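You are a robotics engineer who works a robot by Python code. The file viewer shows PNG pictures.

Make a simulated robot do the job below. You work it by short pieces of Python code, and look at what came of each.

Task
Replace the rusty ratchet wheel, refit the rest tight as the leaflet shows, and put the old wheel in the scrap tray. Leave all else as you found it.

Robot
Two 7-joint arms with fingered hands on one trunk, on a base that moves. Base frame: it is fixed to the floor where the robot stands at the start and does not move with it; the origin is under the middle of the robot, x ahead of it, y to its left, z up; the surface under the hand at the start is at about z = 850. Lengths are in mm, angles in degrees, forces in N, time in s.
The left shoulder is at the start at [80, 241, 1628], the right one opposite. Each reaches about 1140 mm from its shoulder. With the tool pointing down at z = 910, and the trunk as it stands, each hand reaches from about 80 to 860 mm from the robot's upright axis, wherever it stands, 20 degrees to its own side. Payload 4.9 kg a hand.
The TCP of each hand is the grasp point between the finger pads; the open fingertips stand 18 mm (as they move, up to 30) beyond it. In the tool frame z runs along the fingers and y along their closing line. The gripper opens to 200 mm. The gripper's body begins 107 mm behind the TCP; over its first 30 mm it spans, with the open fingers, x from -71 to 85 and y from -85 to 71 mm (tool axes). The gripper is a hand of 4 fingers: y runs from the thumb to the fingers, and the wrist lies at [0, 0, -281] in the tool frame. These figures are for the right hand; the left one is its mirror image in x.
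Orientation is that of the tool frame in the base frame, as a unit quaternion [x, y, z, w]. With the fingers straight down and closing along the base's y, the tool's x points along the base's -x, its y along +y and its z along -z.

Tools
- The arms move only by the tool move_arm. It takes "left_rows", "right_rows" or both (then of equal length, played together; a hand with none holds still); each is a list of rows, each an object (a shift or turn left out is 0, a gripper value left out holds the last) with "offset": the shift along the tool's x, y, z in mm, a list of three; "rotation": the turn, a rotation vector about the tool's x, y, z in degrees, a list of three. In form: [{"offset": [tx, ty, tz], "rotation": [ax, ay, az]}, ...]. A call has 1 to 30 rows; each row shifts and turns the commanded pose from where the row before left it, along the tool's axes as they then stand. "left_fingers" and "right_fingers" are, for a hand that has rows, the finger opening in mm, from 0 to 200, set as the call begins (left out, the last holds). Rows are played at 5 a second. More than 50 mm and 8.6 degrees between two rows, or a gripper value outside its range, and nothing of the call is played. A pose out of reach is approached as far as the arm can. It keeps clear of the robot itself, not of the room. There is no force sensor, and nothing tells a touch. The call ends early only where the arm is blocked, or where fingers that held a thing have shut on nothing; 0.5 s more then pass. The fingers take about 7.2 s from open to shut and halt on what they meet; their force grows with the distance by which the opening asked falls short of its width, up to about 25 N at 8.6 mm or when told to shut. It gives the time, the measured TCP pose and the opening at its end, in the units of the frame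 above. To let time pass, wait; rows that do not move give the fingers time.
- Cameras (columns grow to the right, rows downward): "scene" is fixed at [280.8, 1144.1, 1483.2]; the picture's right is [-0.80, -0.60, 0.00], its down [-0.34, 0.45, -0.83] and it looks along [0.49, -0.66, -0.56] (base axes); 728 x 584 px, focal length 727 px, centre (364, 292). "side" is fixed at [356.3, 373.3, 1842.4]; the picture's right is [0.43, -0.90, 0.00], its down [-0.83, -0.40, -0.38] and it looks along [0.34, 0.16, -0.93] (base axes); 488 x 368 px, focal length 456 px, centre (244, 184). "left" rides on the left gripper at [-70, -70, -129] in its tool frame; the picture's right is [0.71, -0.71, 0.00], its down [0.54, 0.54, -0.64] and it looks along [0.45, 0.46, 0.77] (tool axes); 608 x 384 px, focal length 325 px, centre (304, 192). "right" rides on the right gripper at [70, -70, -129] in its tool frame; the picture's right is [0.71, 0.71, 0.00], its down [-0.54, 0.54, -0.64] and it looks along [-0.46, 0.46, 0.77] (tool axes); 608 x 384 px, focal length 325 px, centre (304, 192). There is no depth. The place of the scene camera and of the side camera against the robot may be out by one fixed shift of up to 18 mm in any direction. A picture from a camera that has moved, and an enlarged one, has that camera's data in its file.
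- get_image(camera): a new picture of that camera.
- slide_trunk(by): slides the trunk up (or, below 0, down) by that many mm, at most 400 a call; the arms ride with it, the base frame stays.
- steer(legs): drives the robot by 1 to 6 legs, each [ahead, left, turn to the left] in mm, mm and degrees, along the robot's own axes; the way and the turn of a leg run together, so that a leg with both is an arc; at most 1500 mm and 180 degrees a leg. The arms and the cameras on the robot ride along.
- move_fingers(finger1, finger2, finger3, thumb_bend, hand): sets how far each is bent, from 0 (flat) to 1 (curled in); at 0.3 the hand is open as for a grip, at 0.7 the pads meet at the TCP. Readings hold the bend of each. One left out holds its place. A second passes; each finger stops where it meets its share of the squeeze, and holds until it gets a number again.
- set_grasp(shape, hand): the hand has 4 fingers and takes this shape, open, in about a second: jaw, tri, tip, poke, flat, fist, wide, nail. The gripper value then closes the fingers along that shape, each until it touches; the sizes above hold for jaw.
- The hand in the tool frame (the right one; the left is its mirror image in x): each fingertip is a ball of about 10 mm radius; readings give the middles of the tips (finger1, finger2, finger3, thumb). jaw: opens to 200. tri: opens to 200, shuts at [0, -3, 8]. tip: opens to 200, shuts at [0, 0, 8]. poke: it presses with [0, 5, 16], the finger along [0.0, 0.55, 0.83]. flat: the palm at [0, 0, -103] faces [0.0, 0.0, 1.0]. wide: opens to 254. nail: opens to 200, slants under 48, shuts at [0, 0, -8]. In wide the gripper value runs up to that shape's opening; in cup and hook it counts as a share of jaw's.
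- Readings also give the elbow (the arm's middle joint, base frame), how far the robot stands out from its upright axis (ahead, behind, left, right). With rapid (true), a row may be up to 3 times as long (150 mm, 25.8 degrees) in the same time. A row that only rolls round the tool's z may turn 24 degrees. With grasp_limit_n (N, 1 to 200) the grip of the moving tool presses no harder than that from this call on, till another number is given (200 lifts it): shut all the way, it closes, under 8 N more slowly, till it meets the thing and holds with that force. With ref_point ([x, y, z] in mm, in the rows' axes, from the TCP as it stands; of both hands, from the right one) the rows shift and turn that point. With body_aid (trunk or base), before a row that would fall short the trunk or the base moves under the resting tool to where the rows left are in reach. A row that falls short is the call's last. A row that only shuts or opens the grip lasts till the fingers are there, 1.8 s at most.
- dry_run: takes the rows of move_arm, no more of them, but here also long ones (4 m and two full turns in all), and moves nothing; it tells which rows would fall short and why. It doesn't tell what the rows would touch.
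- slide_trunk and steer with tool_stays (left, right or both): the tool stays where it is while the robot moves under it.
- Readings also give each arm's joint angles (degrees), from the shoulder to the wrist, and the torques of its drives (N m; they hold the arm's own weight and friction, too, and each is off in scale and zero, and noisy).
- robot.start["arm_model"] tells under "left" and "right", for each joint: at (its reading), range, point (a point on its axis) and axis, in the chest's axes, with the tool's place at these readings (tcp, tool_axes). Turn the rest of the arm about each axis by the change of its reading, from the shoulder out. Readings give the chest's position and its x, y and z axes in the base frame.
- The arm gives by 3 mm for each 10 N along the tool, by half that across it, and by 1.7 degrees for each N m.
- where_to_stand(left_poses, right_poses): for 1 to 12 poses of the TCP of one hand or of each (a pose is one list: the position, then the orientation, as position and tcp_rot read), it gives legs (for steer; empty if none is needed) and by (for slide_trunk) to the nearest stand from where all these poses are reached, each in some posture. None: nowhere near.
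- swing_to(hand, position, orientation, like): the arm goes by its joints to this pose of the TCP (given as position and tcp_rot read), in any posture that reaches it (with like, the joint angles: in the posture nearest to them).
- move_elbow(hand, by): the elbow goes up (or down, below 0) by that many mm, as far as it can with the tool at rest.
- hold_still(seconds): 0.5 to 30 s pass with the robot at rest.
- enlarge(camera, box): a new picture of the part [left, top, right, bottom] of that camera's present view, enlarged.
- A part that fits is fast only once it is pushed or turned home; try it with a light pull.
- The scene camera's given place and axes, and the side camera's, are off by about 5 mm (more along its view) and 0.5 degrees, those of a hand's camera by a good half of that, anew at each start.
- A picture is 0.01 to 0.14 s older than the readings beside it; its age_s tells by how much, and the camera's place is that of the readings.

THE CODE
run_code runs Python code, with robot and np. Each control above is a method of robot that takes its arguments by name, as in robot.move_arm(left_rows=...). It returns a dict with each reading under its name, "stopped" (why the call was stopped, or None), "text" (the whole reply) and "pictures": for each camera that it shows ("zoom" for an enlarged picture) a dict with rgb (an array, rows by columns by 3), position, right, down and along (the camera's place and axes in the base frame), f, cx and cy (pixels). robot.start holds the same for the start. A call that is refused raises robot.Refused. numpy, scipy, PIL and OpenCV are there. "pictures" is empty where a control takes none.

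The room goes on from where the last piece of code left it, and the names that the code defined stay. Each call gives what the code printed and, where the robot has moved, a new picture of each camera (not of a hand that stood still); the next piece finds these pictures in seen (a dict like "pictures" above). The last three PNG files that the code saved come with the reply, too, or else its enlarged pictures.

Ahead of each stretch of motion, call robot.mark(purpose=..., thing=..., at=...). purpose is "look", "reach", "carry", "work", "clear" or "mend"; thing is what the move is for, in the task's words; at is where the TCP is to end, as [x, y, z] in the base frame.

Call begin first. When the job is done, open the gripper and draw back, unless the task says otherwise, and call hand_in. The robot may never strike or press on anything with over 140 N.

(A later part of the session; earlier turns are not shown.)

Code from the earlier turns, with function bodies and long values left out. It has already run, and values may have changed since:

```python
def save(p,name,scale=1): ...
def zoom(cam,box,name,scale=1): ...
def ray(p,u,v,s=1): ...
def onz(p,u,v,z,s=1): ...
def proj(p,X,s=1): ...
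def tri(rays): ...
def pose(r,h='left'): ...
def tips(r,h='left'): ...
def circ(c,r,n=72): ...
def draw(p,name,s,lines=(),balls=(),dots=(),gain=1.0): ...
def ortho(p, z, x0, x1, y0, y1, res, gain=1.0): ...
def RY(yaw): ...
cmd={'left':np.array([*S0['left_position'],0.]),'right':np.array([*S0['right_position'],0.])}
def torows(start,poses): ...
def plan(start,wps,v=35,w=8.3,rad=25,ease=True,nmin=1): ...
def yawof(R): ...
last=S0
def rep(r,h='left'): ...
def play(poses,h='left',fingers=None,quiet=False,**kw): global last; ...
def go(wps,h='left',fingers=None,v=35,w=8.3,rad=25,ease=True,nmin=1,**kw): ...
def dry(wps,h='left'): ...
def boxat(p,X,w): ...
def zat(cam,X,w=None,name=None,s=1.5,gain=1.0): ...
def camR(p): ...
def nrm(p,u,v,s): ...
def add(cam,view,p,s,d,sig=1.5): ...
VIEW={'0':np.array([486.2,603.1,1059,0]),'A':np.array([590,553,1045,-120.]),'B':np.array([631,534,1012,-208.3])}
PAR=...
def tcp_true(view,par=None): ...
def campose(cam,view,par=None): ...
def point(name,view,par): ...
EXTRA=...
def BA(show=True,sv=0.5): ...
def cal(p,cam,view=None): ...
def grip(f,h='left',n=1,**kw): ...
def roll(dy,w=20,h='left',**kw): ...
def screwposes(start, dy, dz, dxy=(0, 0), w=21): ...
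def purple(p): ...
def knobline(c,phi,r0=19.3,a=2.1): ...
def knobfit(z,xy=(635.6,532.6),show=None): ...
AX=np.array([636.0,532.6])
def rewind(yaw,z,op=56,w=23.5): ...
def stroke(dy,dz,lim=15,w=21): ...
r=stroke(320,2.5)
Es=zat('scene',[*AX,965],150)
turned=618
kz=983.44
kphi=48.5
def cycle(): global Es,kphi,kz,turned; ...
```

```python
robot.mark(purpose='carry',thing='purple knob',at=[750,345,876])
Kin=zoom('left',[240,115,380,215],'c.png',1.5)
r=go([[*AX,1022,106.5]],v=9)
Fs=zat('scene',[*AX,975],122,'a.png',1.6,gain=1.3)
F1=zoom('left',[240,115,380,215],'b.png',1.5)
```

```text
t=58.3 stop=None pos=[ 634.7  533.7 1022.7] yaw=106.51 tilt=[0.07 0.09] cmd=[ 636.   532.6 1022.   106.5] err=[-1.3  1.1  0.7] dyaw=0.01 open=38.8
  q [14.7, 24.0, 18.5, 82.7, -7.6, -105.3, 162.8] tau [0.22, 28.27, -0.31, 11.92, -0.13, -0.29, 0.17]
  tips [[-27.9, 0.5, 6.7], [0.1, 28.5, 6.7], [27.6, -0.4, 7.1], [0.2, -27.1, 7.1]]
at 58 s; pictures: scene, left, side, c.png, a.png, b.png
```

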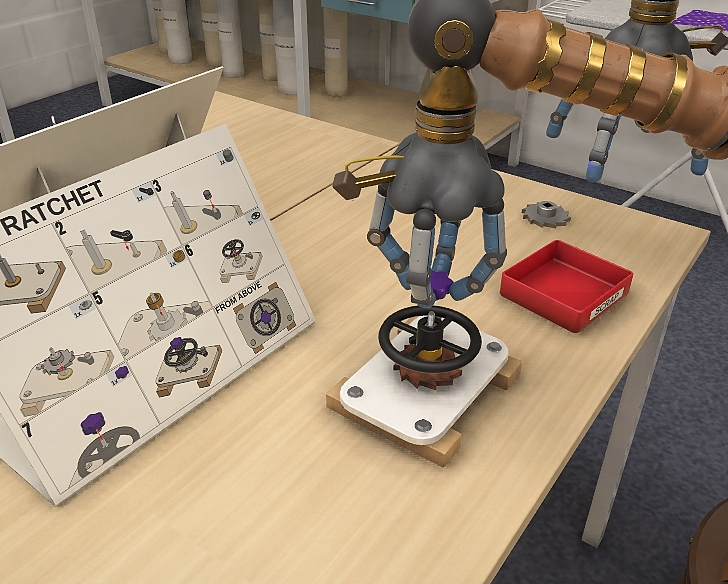

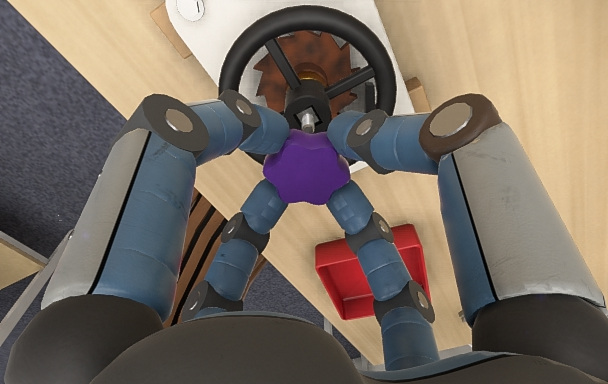

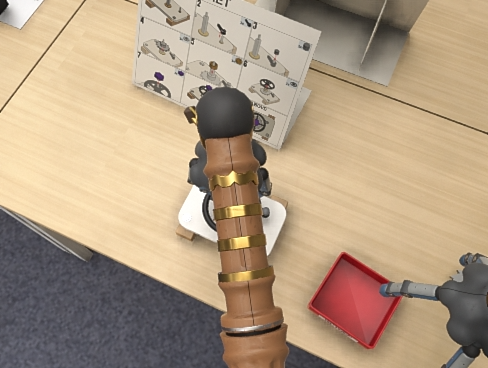

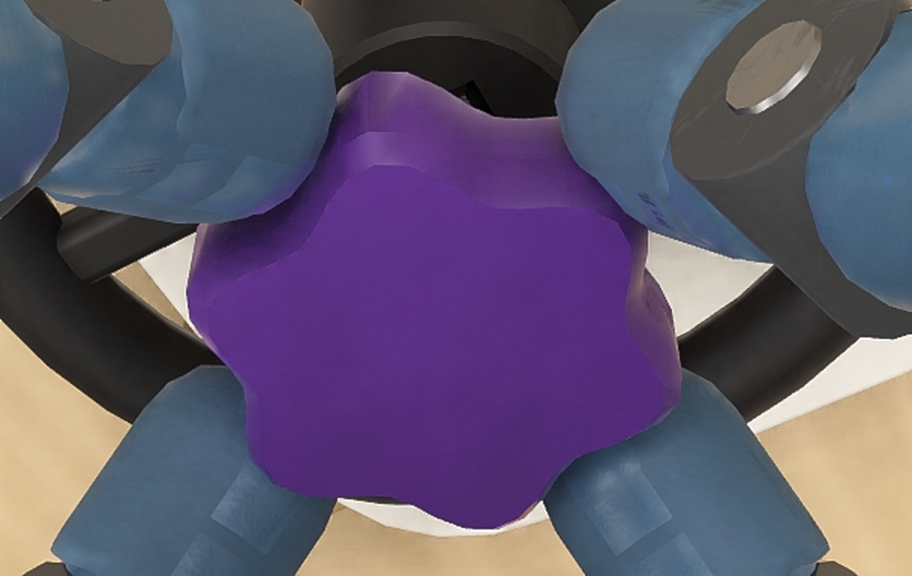

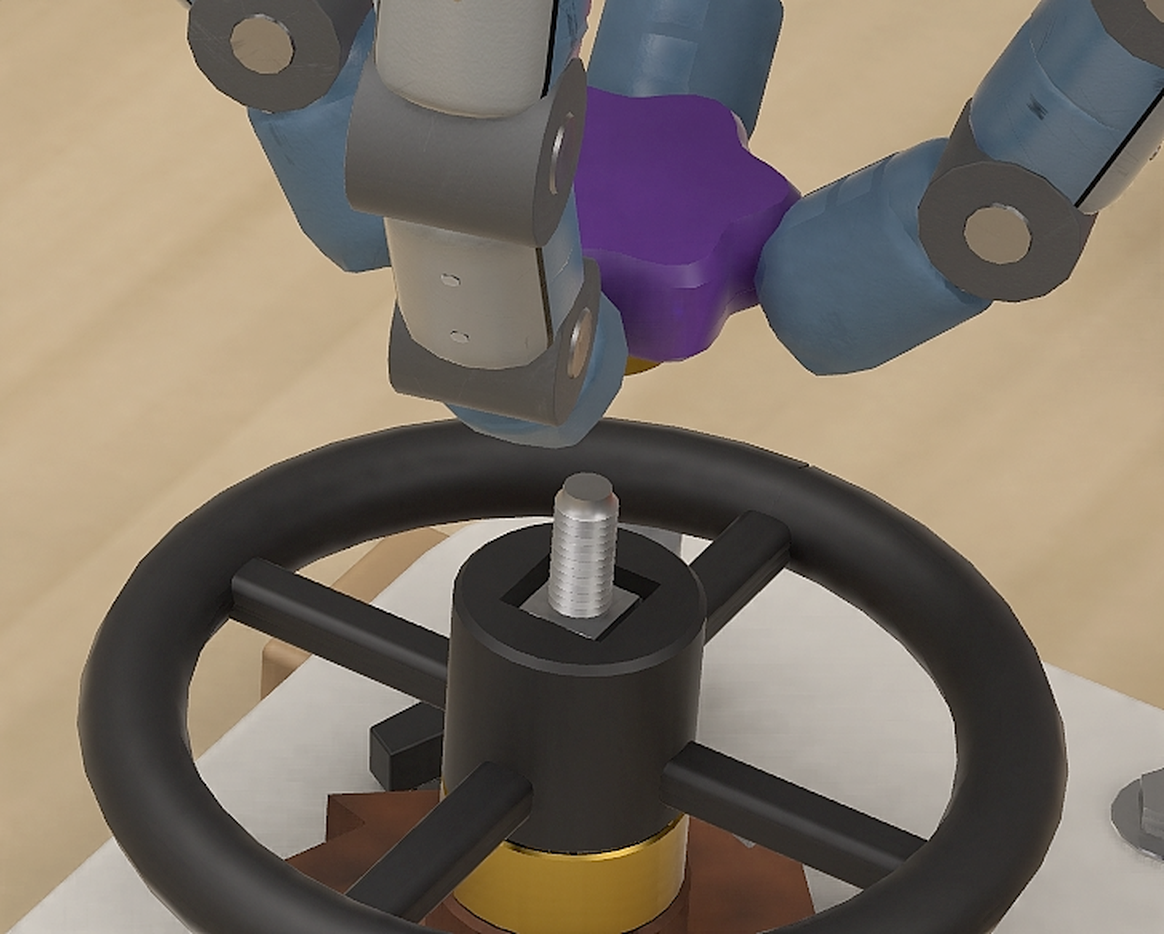

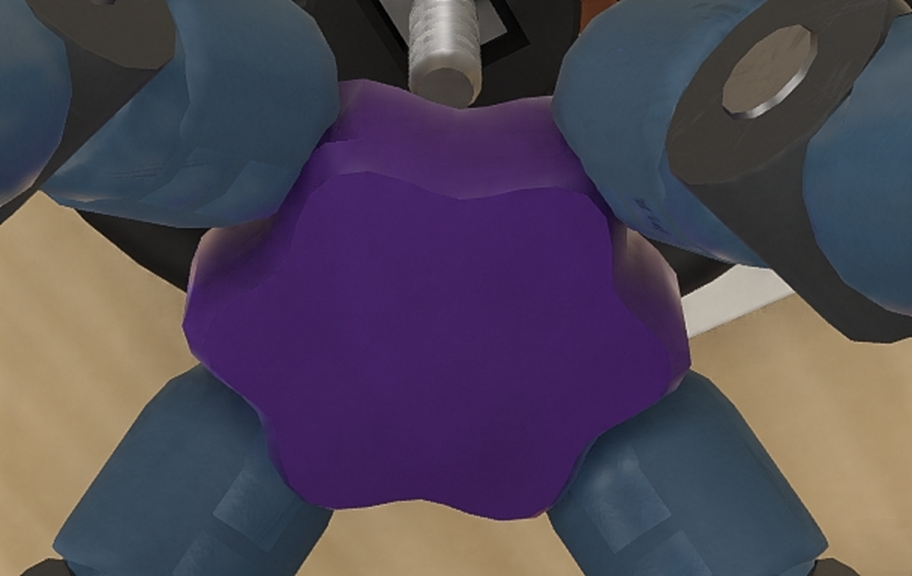

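```python
VIEW['F']=cmd['left'].copy()
F2=zoom('left',[255,80,357,144],'a.png',1.6)
F3=zoom('left',[150,0,450,190],'b.png',2)
cF=cal(Fs,'scene')
def onaxis(p,u,v,s,xy):
    o,d=ray(p,u,v,s);t=((np.array(xy)-o[:2])@d[:2])/(d[:2]@d[:2]);return o+t*d
print('stud top',onaxis(cF,588,487,1.6,(635.4,532.5)))
H=[(499,601),(563,547),(661,583),(598,640)]
zz=onaxis(cF,580,592,1.6,(635.4,532.5));print('hub top',zz)
Q=np.array([onz(cF,*q,zz[2],1.6) for q in H]);print(Q,np.linalg.norm(np.roll(Q,1,0)-Q,axis=1))
print(knobfit(Fs))
draw(cF,'c.png',1.6,lines=[circ([*zz[:2],997],9),circ([*zz[:2],zz[2]-1],16),circ([*zz[:2],928],16),circ([*zz[:2],940],62)],gain=1.3)
```

```text
stud top [635.56 532.59 973.58]
hub top [635.61 532.62 957.18]
[[642.74 540.33 957.18]
 [642.4  525.91 957.18]
 [628.45 524.88 957.18]
 [628.51 539.66 957.18]] [14.24 14.42 13.98 14.78]
(np.float64(1020.57), np.float64(24.7), 0.36)
at 58 s; pictures: a.png, b.png, c.png
```

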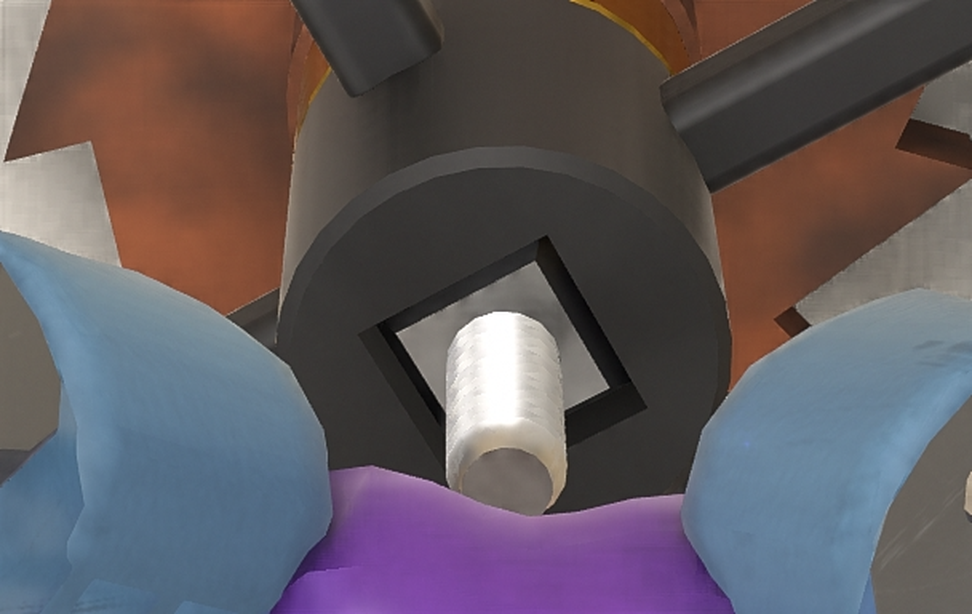

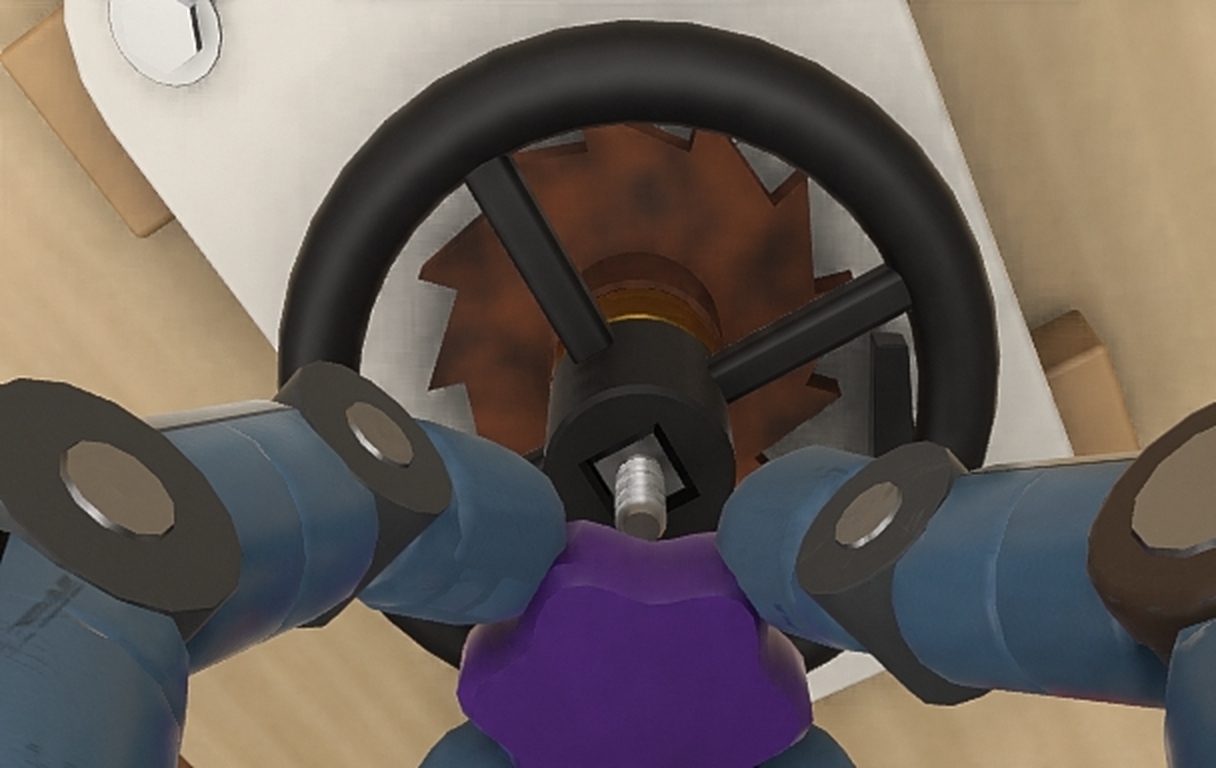

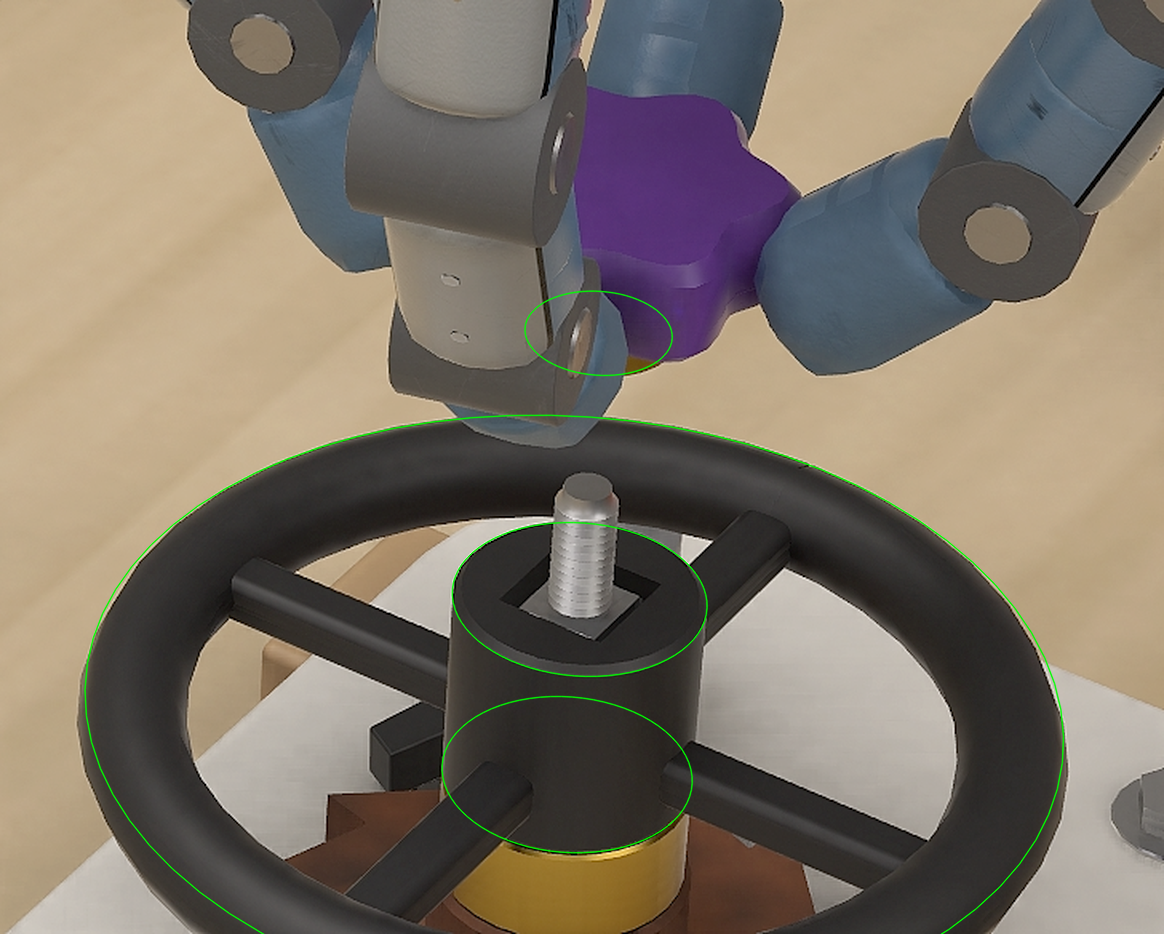

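```python
def chain(*legs,h='left'):
    # legs: (waypoints, speed); joined into one list of poses, eased only at the ends
    c=cmd[h].copy();out=[]
    for wps,v in legs:
        q=plan(c,wps,v=v,rad=45,ease=v>15);out+=list(q);c=q[-1]
    return out
KN=np.array([750,345.])
r=play(chain(([[700,428,1018,76],[*KN,950,46],[*KN,890,46]],38),([[*KN,874.6,46]],5)))
Gs=zat('scene',[*KN,870],122,'a.png',1.4,gain=1.2)
```

```text
t=61.6 stop=None pos=[749.  345.1 874.5] yaw=46.05 tilt=[0.11 0.04] cmd=[750.  345.  874.6  46. ] err=[-1.   0.1 -0.1] dyaw=0.05 open=38.4
  q [7.1, 32.1, 3.3, 48.0, -1.9, -79.9, 126.4] tau [-0.21, 31.98, 1.44, 12.3, 0.05, -0.28, 0.19]
  tips [[-27.9, 0.5, 6.7], [0.0, 27.9, 7.5], [27.6, -0.4, 7.1], [-0.3, -26.5, 7.9]]
at 62 s; pictures: scene, left, side, a.png
```

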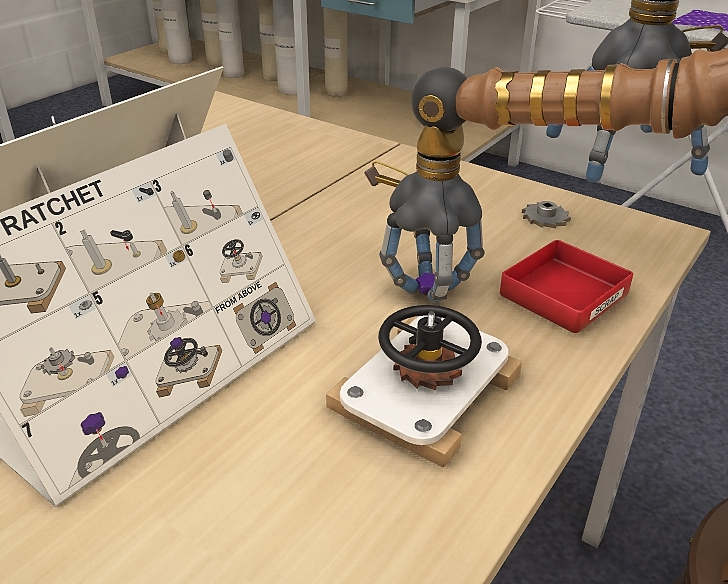

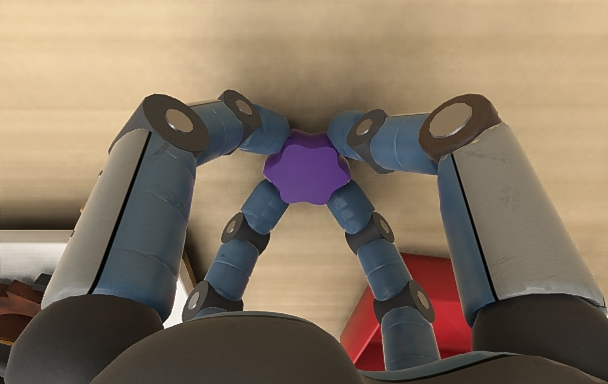

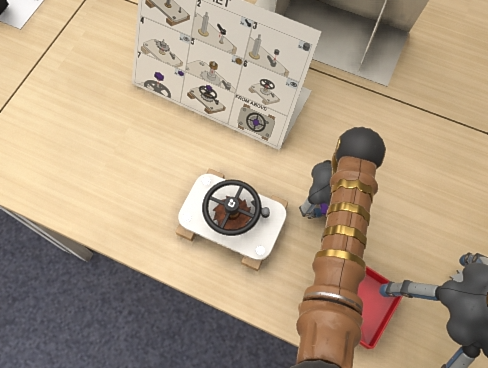

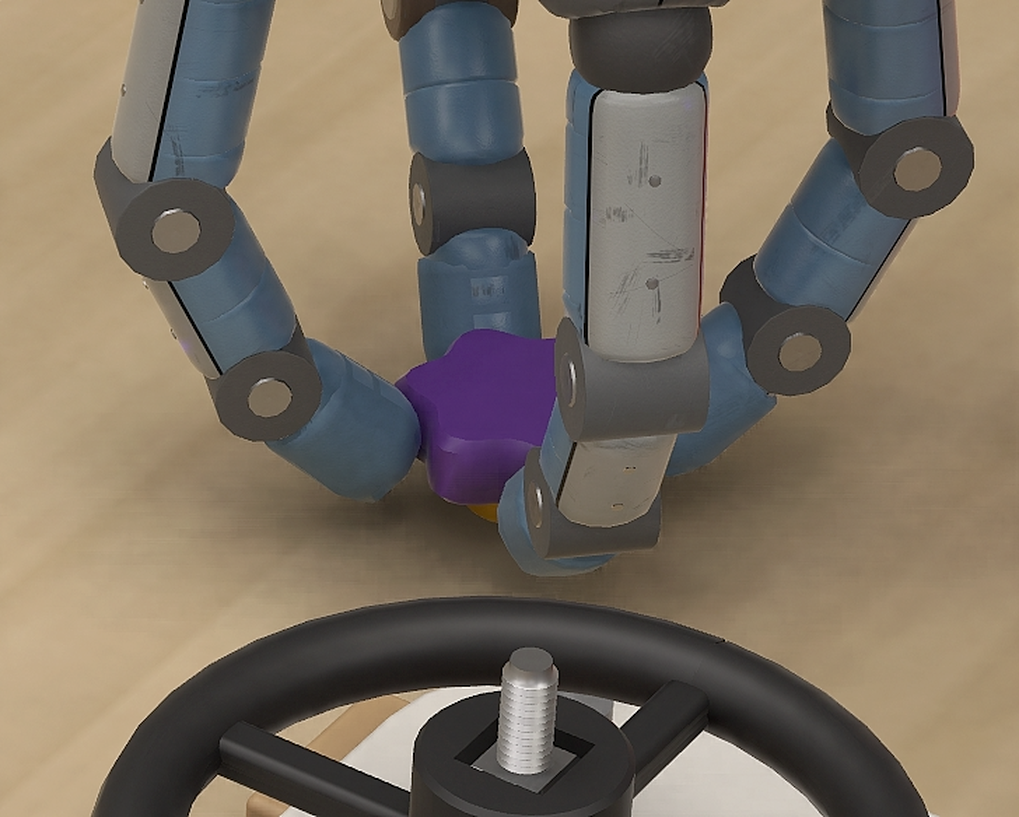

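```python
Gside=zat('side',[635,532,940])
PAR.update(hA=np.array([642.6,540,957.]),hB=np.array([642.6,526,957.]),hD=np.array([628.5,539.6,957.]),stud=np.array([635.5,532.6,973.6]))
add('scene',None,Fs,1.6,dict(hA=(499,601),hB=(563,547,8),hD=(598,640),stud=(588,487)))
add('left','F',F2,1.6,dict(hA=(547,235),hB=(648,407),hD=(358,335),stud=(508,483,3)),2)
add('left','F',F3,2,dict(bNL=(158,40,4),fNLi=(143,237,4),fFRi=(1106,345,5)))
EXTRA.append(lambda q:(q['stud']-q['knob'])[:2]/.3)
BA(False,sv=.7)
for k in PAR:
    if k[0] in 'Vhskm': print(k,PAR[k])
robot.mark(purpose='clear',thing='purple knob',at=[750,345,930])
grip(58,quiet=True)
robot.mark(purpose='reach',thing='handwheel',at=[636,532.6,956])
r=play(chain(([[*KN,965,46],[690,445,1012,46],[*AX,1012,46],[*AX,985,46]],38)))
H1=zoom('left',[205,60,415,192],'a.png',1.8);Hs=zat('scene',[*AX,965],150,'b.png',1.5,gain=1.3)
```

```text
rms 0.4793540186222479 []
scene [ 6.14 -4.3   1.24  0.06  0.42  0.05]
side [ 3.32  0.52 -1.84 -0.14 -0.18  0.16]
mount [-2.78  1.15 -4.47  0.28 -0.09 -0.15]
knob [635.82 532.49 982.13]
V:0 [ 0.19 -0.16 -0.05 -0.02 -0.03 -0.01]
V:A [0.26 0.74 0.14 0.02 0.1  0.05]
V:B [-0.42 -1.21  0.24 -0.02 -0.01  0.02]
hA [642.97 539.51 957.08]
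hB [643.16 524.31 956.34]
hD [628.27 539.54 957.79]
stud [635.77 532.24 973.7 ]
V:F [-0.09  0.47 -0.32 -0.03 -0.07 -0.06]
t=65.5 stop=None pos=[635.  532.3 984.1] yaw=46.05 tilt=[0.11 0.04] cmd=[636.  532.6 985.   46. ] err=[-1.  -0.3 -0.9] dyaw=0.05 open=57.6
  q [22.8, 22.5, 6.9, 78.6, -2.7, -100.9, 106.4] tau [-0.77, 27.69, 1.4, 12.07, -0.03, -0.21, 0.27]
  tips [[-38.2, -1.4, 7.9], [0.7, 38.2, 8.4], [38.2, 0.1, 7.5], [-0.6, -37.9, 7.8]]
at 65 s; pictures: scene, left, side, a.png, b.png
```

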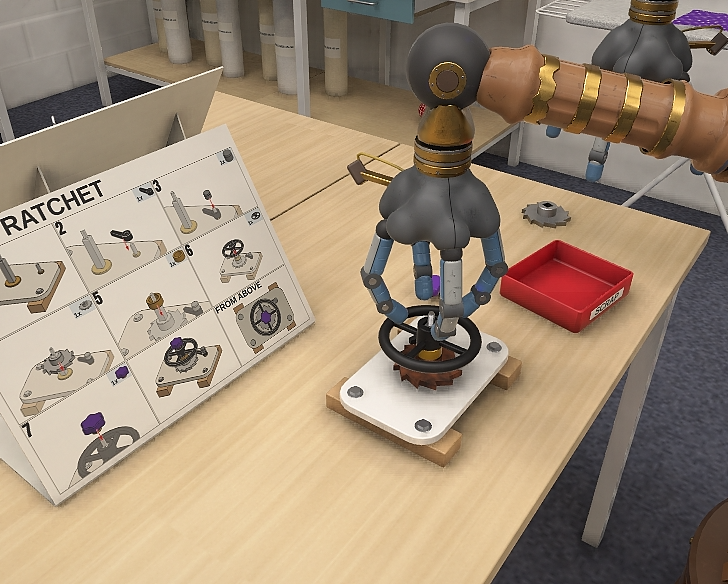

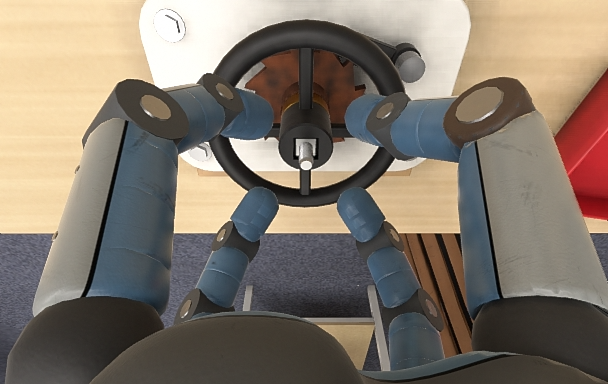

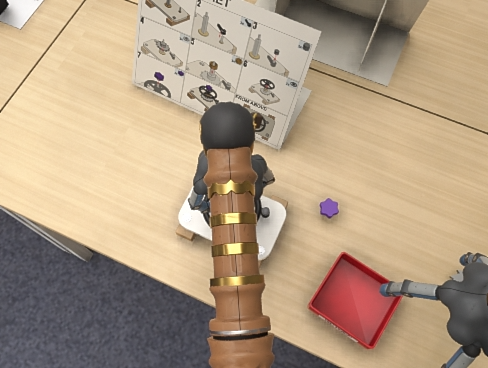

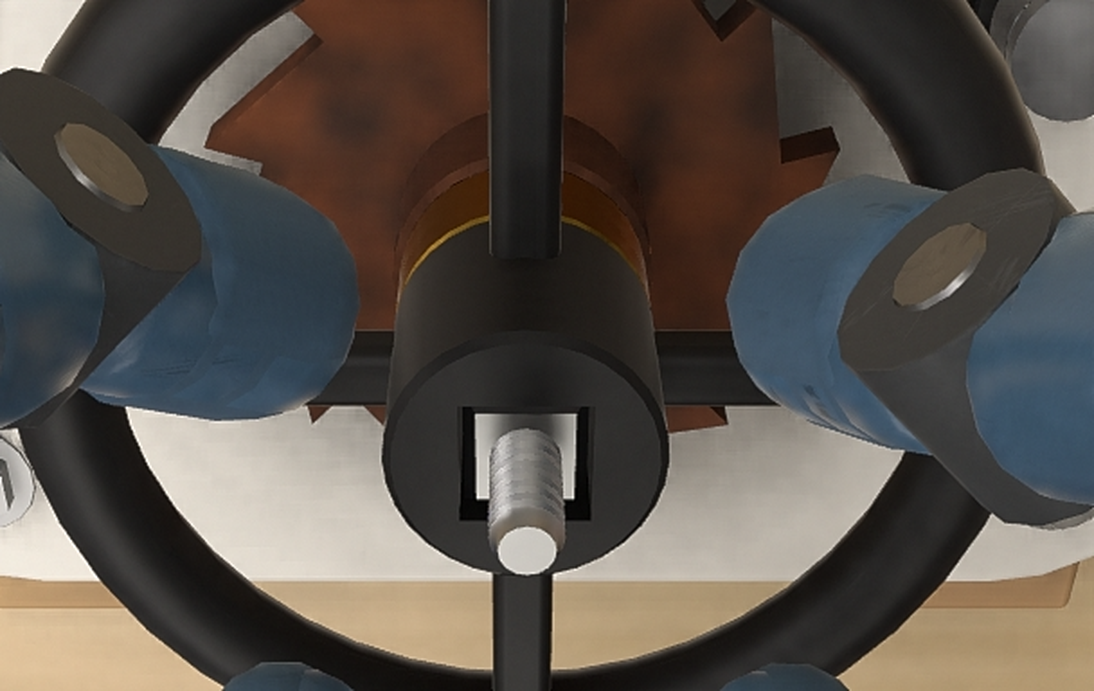

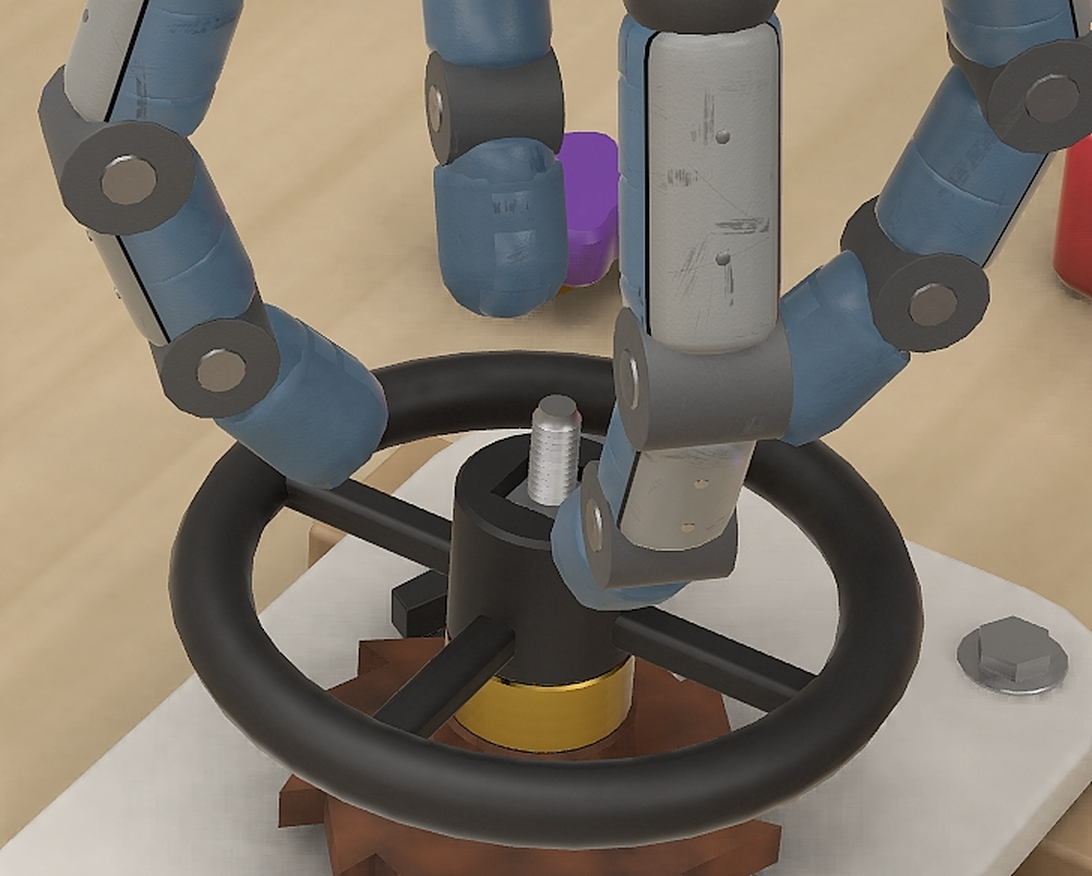

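```python
VIEW['H']=cmd['left'].copy()
cH=cal(H1,'left','H');print(onz(cH,527,550,973.7,1.8),[onz(cH,*q,957.1,1.8) for q in[(458,407),(594,407),(591,520),(459,520)]])
add('left','H',H1,1.8,dict(stud=(527,550),hA=(458,407),hB=(594,407),hD=(459,520)))
r=go([[*AX,957,46]],v=10,fingers=46,quiet=True)
r=grip(0,grasp_limit_n=20)
H2=zoom('left',[245,100,365,176],'a.png',1.5)
```

```text
[634.43 533.82 973.7 ] [array([641.57, 541.4 , 957.1 ]), array([641.87, 526.62, 957.1 ]), array([627.14, 526.22, 957.1 ]), array([626.83, 541.29, 957.1 ])]
t=68.5 stop=None pos=[633.4 532.4 954.8] yaw=46.05 tilt=[0.11 0.04] cmd=[636.  532.6 957.   46. ] err=[-2.6 -0.2 -2.2] dyaw=0.05 open=28.8
  q [22.8, 22.2, 7.1, 75.1, -2.8, -97.0, 106.3] tau [-0.55, 29.26, 1.2, 12.87, 0.1, -0.18, 0.2]
  tips [[-22.9, 0.1, 8.1], [-0.4, 21.4, 7.7], [22.4, 0.4, 6.9], [-0.5, -22.1, 8.1]]
at 69 s; pictures: scene, left, side, a.png
```

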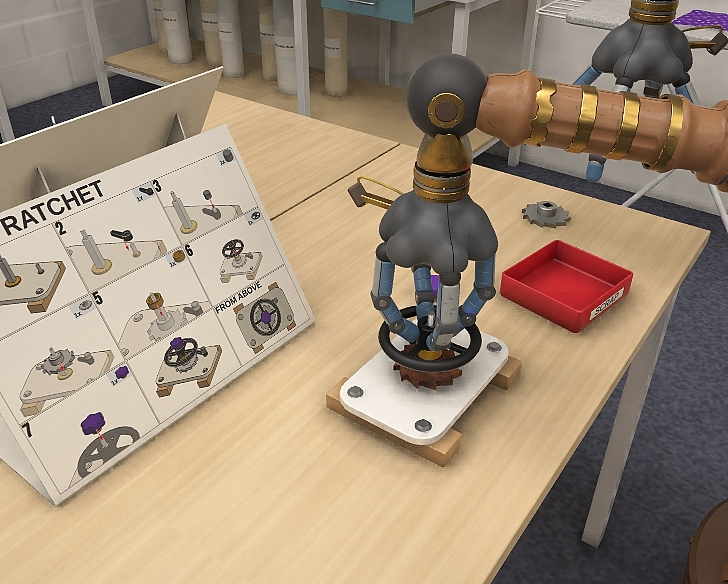

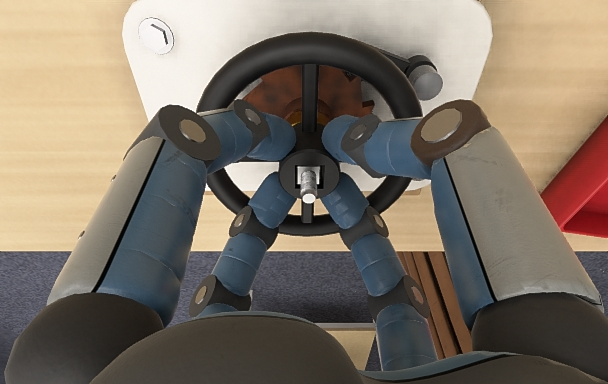

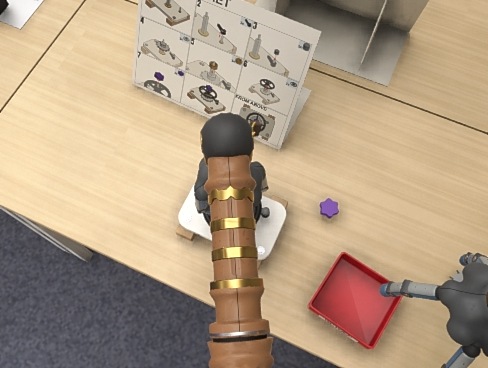

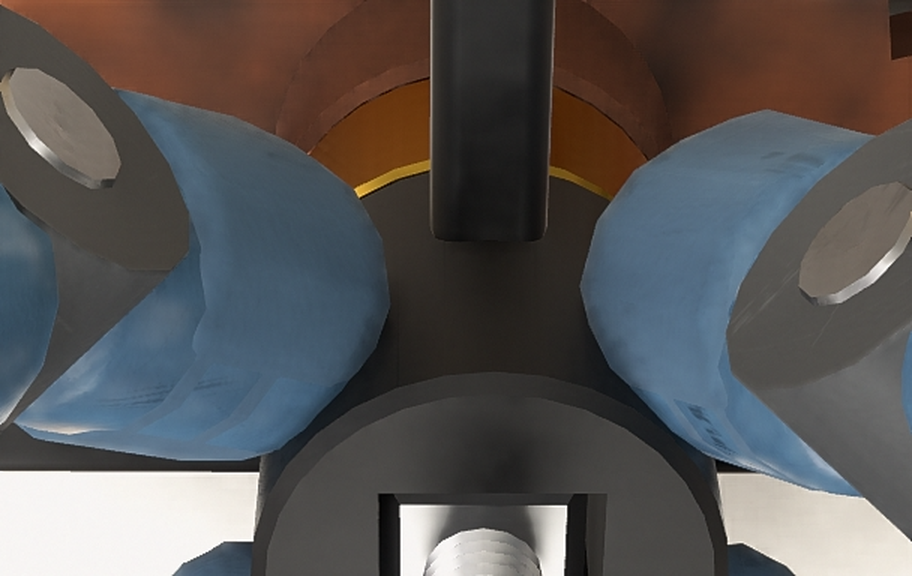

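```python
HW=np.array([555,745.])
robot.mark(purpose='carry',thing='handwheel',at=[555,745,879])
H2=zoom('left',[250,135,370,211],'c.png',1.5)
r=go([[635.5,533.5,963,46],[635.5,533.5,1014,46]],v=10,rad=3)
VIEW['I']=cmd['left'].copy()
I2=zoom('left',[250,135,370,211],'a.png',1.5);I3=zoom('left',[120,0,500,240],'d.png',2)
Is=zat('scene',[*AX,955],150,'b.png',1.5,gain=1.3)
```

```text
t=70.6 stop=None pos=[ 636.2  533.7 1014.3] yaw=46.05 tilt=[0. 0.] cmd=[ 635.5  533.5 1014.    46. ] err=[0.7 0.2 0.3] dyaw=0.05 open=28.8
  q [22.5, 23.1, 7.4, 81.9, -3.1, -104.6, 105.9] tau [-0.16, 29.44, 1.17, 13.09, -0.08, -0.33, 0.23]
  tips [[-22.9, 0.1, 8.1], [-0.4, 21.4, 7.7], [22.4, 0.4, 6.9], [-0.5, -22.1, 8.1]]
at 71 s; pictures: scene, left, side, a.png, d.png, b.png
```

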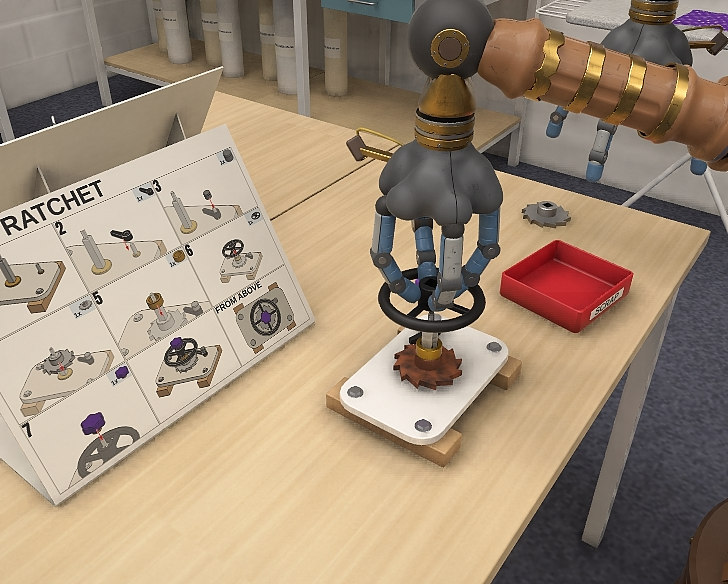

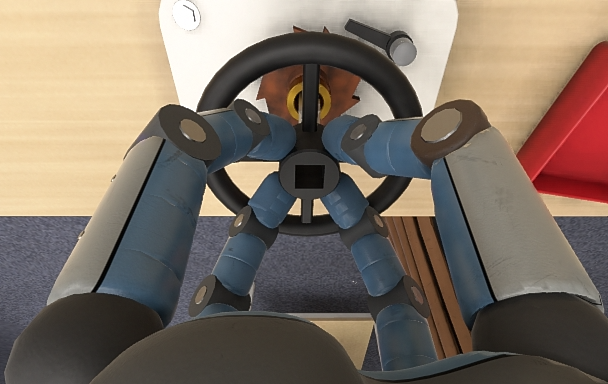

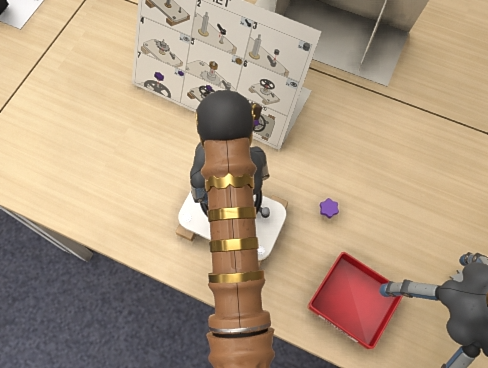

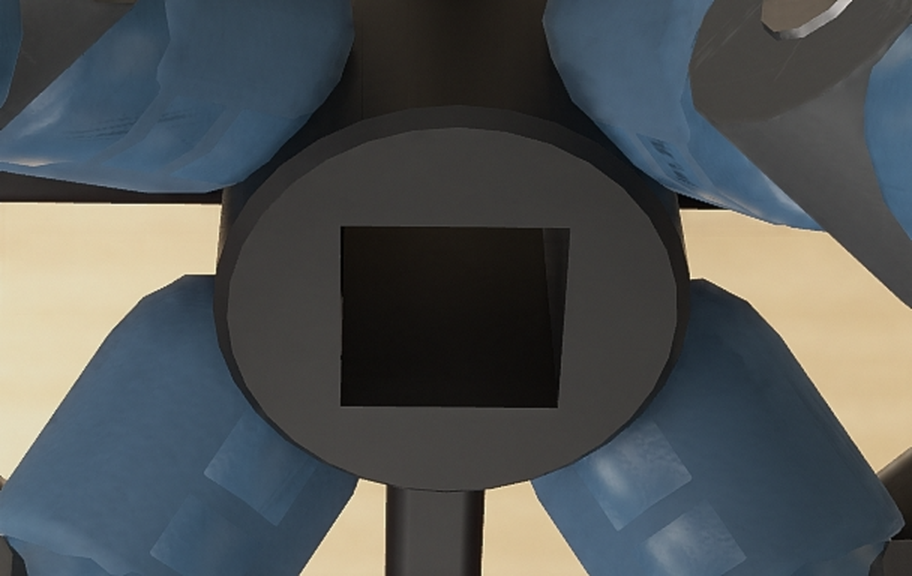

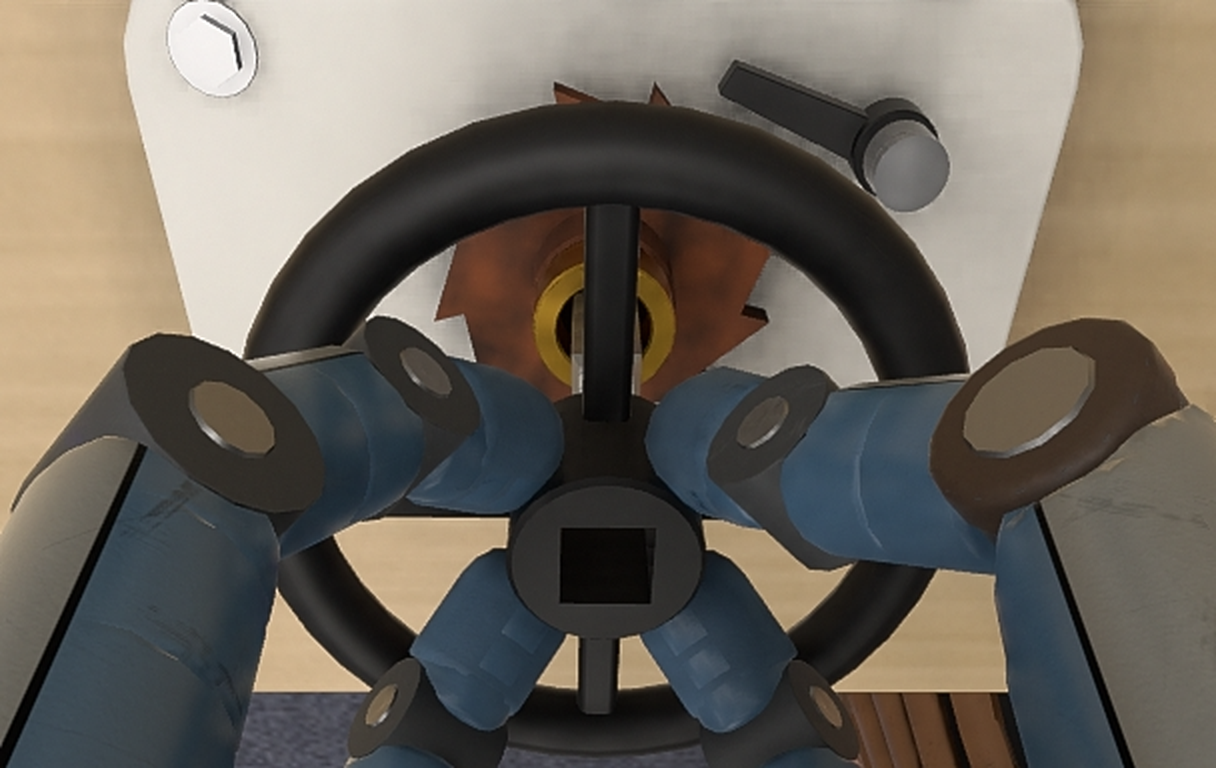

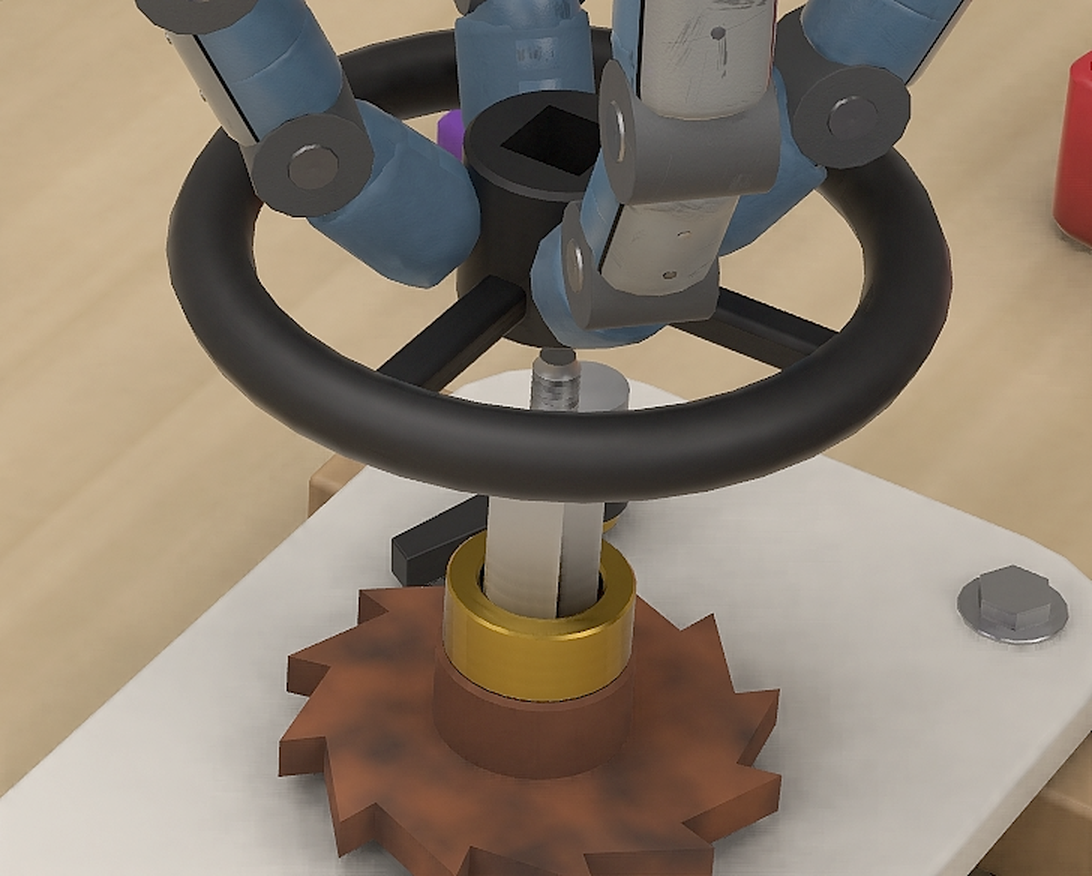

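```python
cI=cal(Is,'scene');SX=PAR['stud'][:2].copy()
draw(cI,'c.png',1.5,lines=[circ([*SX,927.5],16),circ([*SX,927.5],10.5),circ([*SX,913.5],16),circ([*SX,897.5],17),circ([*SX,897.5],43.5),circ([*SX,985],16),circ([*SX,1013],16)],gain=1.3)
r=play(chain(([[585,665,1012,46],[*HW,950,46],[*HW,894,46]],38),([[*HW,878.8,46]],5)))
Js=zat('scene',[*HW,875],180,'a.png',1.3,gain=1.2)
J2=zoom('left',[250,135,370,211],'b.png',1.5)
```

```text
t=74.3 stop=None pos=[553.9 742.8 877.9] yaw=46.05 tilt=[0.11 0.04] cmd=[555.  745.  878.8  46. ] err=[-1.1 -2.2 -0.9] dyaw=0.05 open=28.8
  q [42.2, 35.1, 10.5, 44.0, -6.2, -78.5, 86.5] tau [-0.76, 33.8, 1.35, 12.38, 0.07, -0.24, 0.29]
  tips [[-22.9, 0.1, 8.1], [-0.4, 21.4, 7.7], [22.5, -1.2, 6.9], [0.2, -24.2, 7.4]]
at 74 s; pictures: scene, left, side, c.png, a.png, b.png
```

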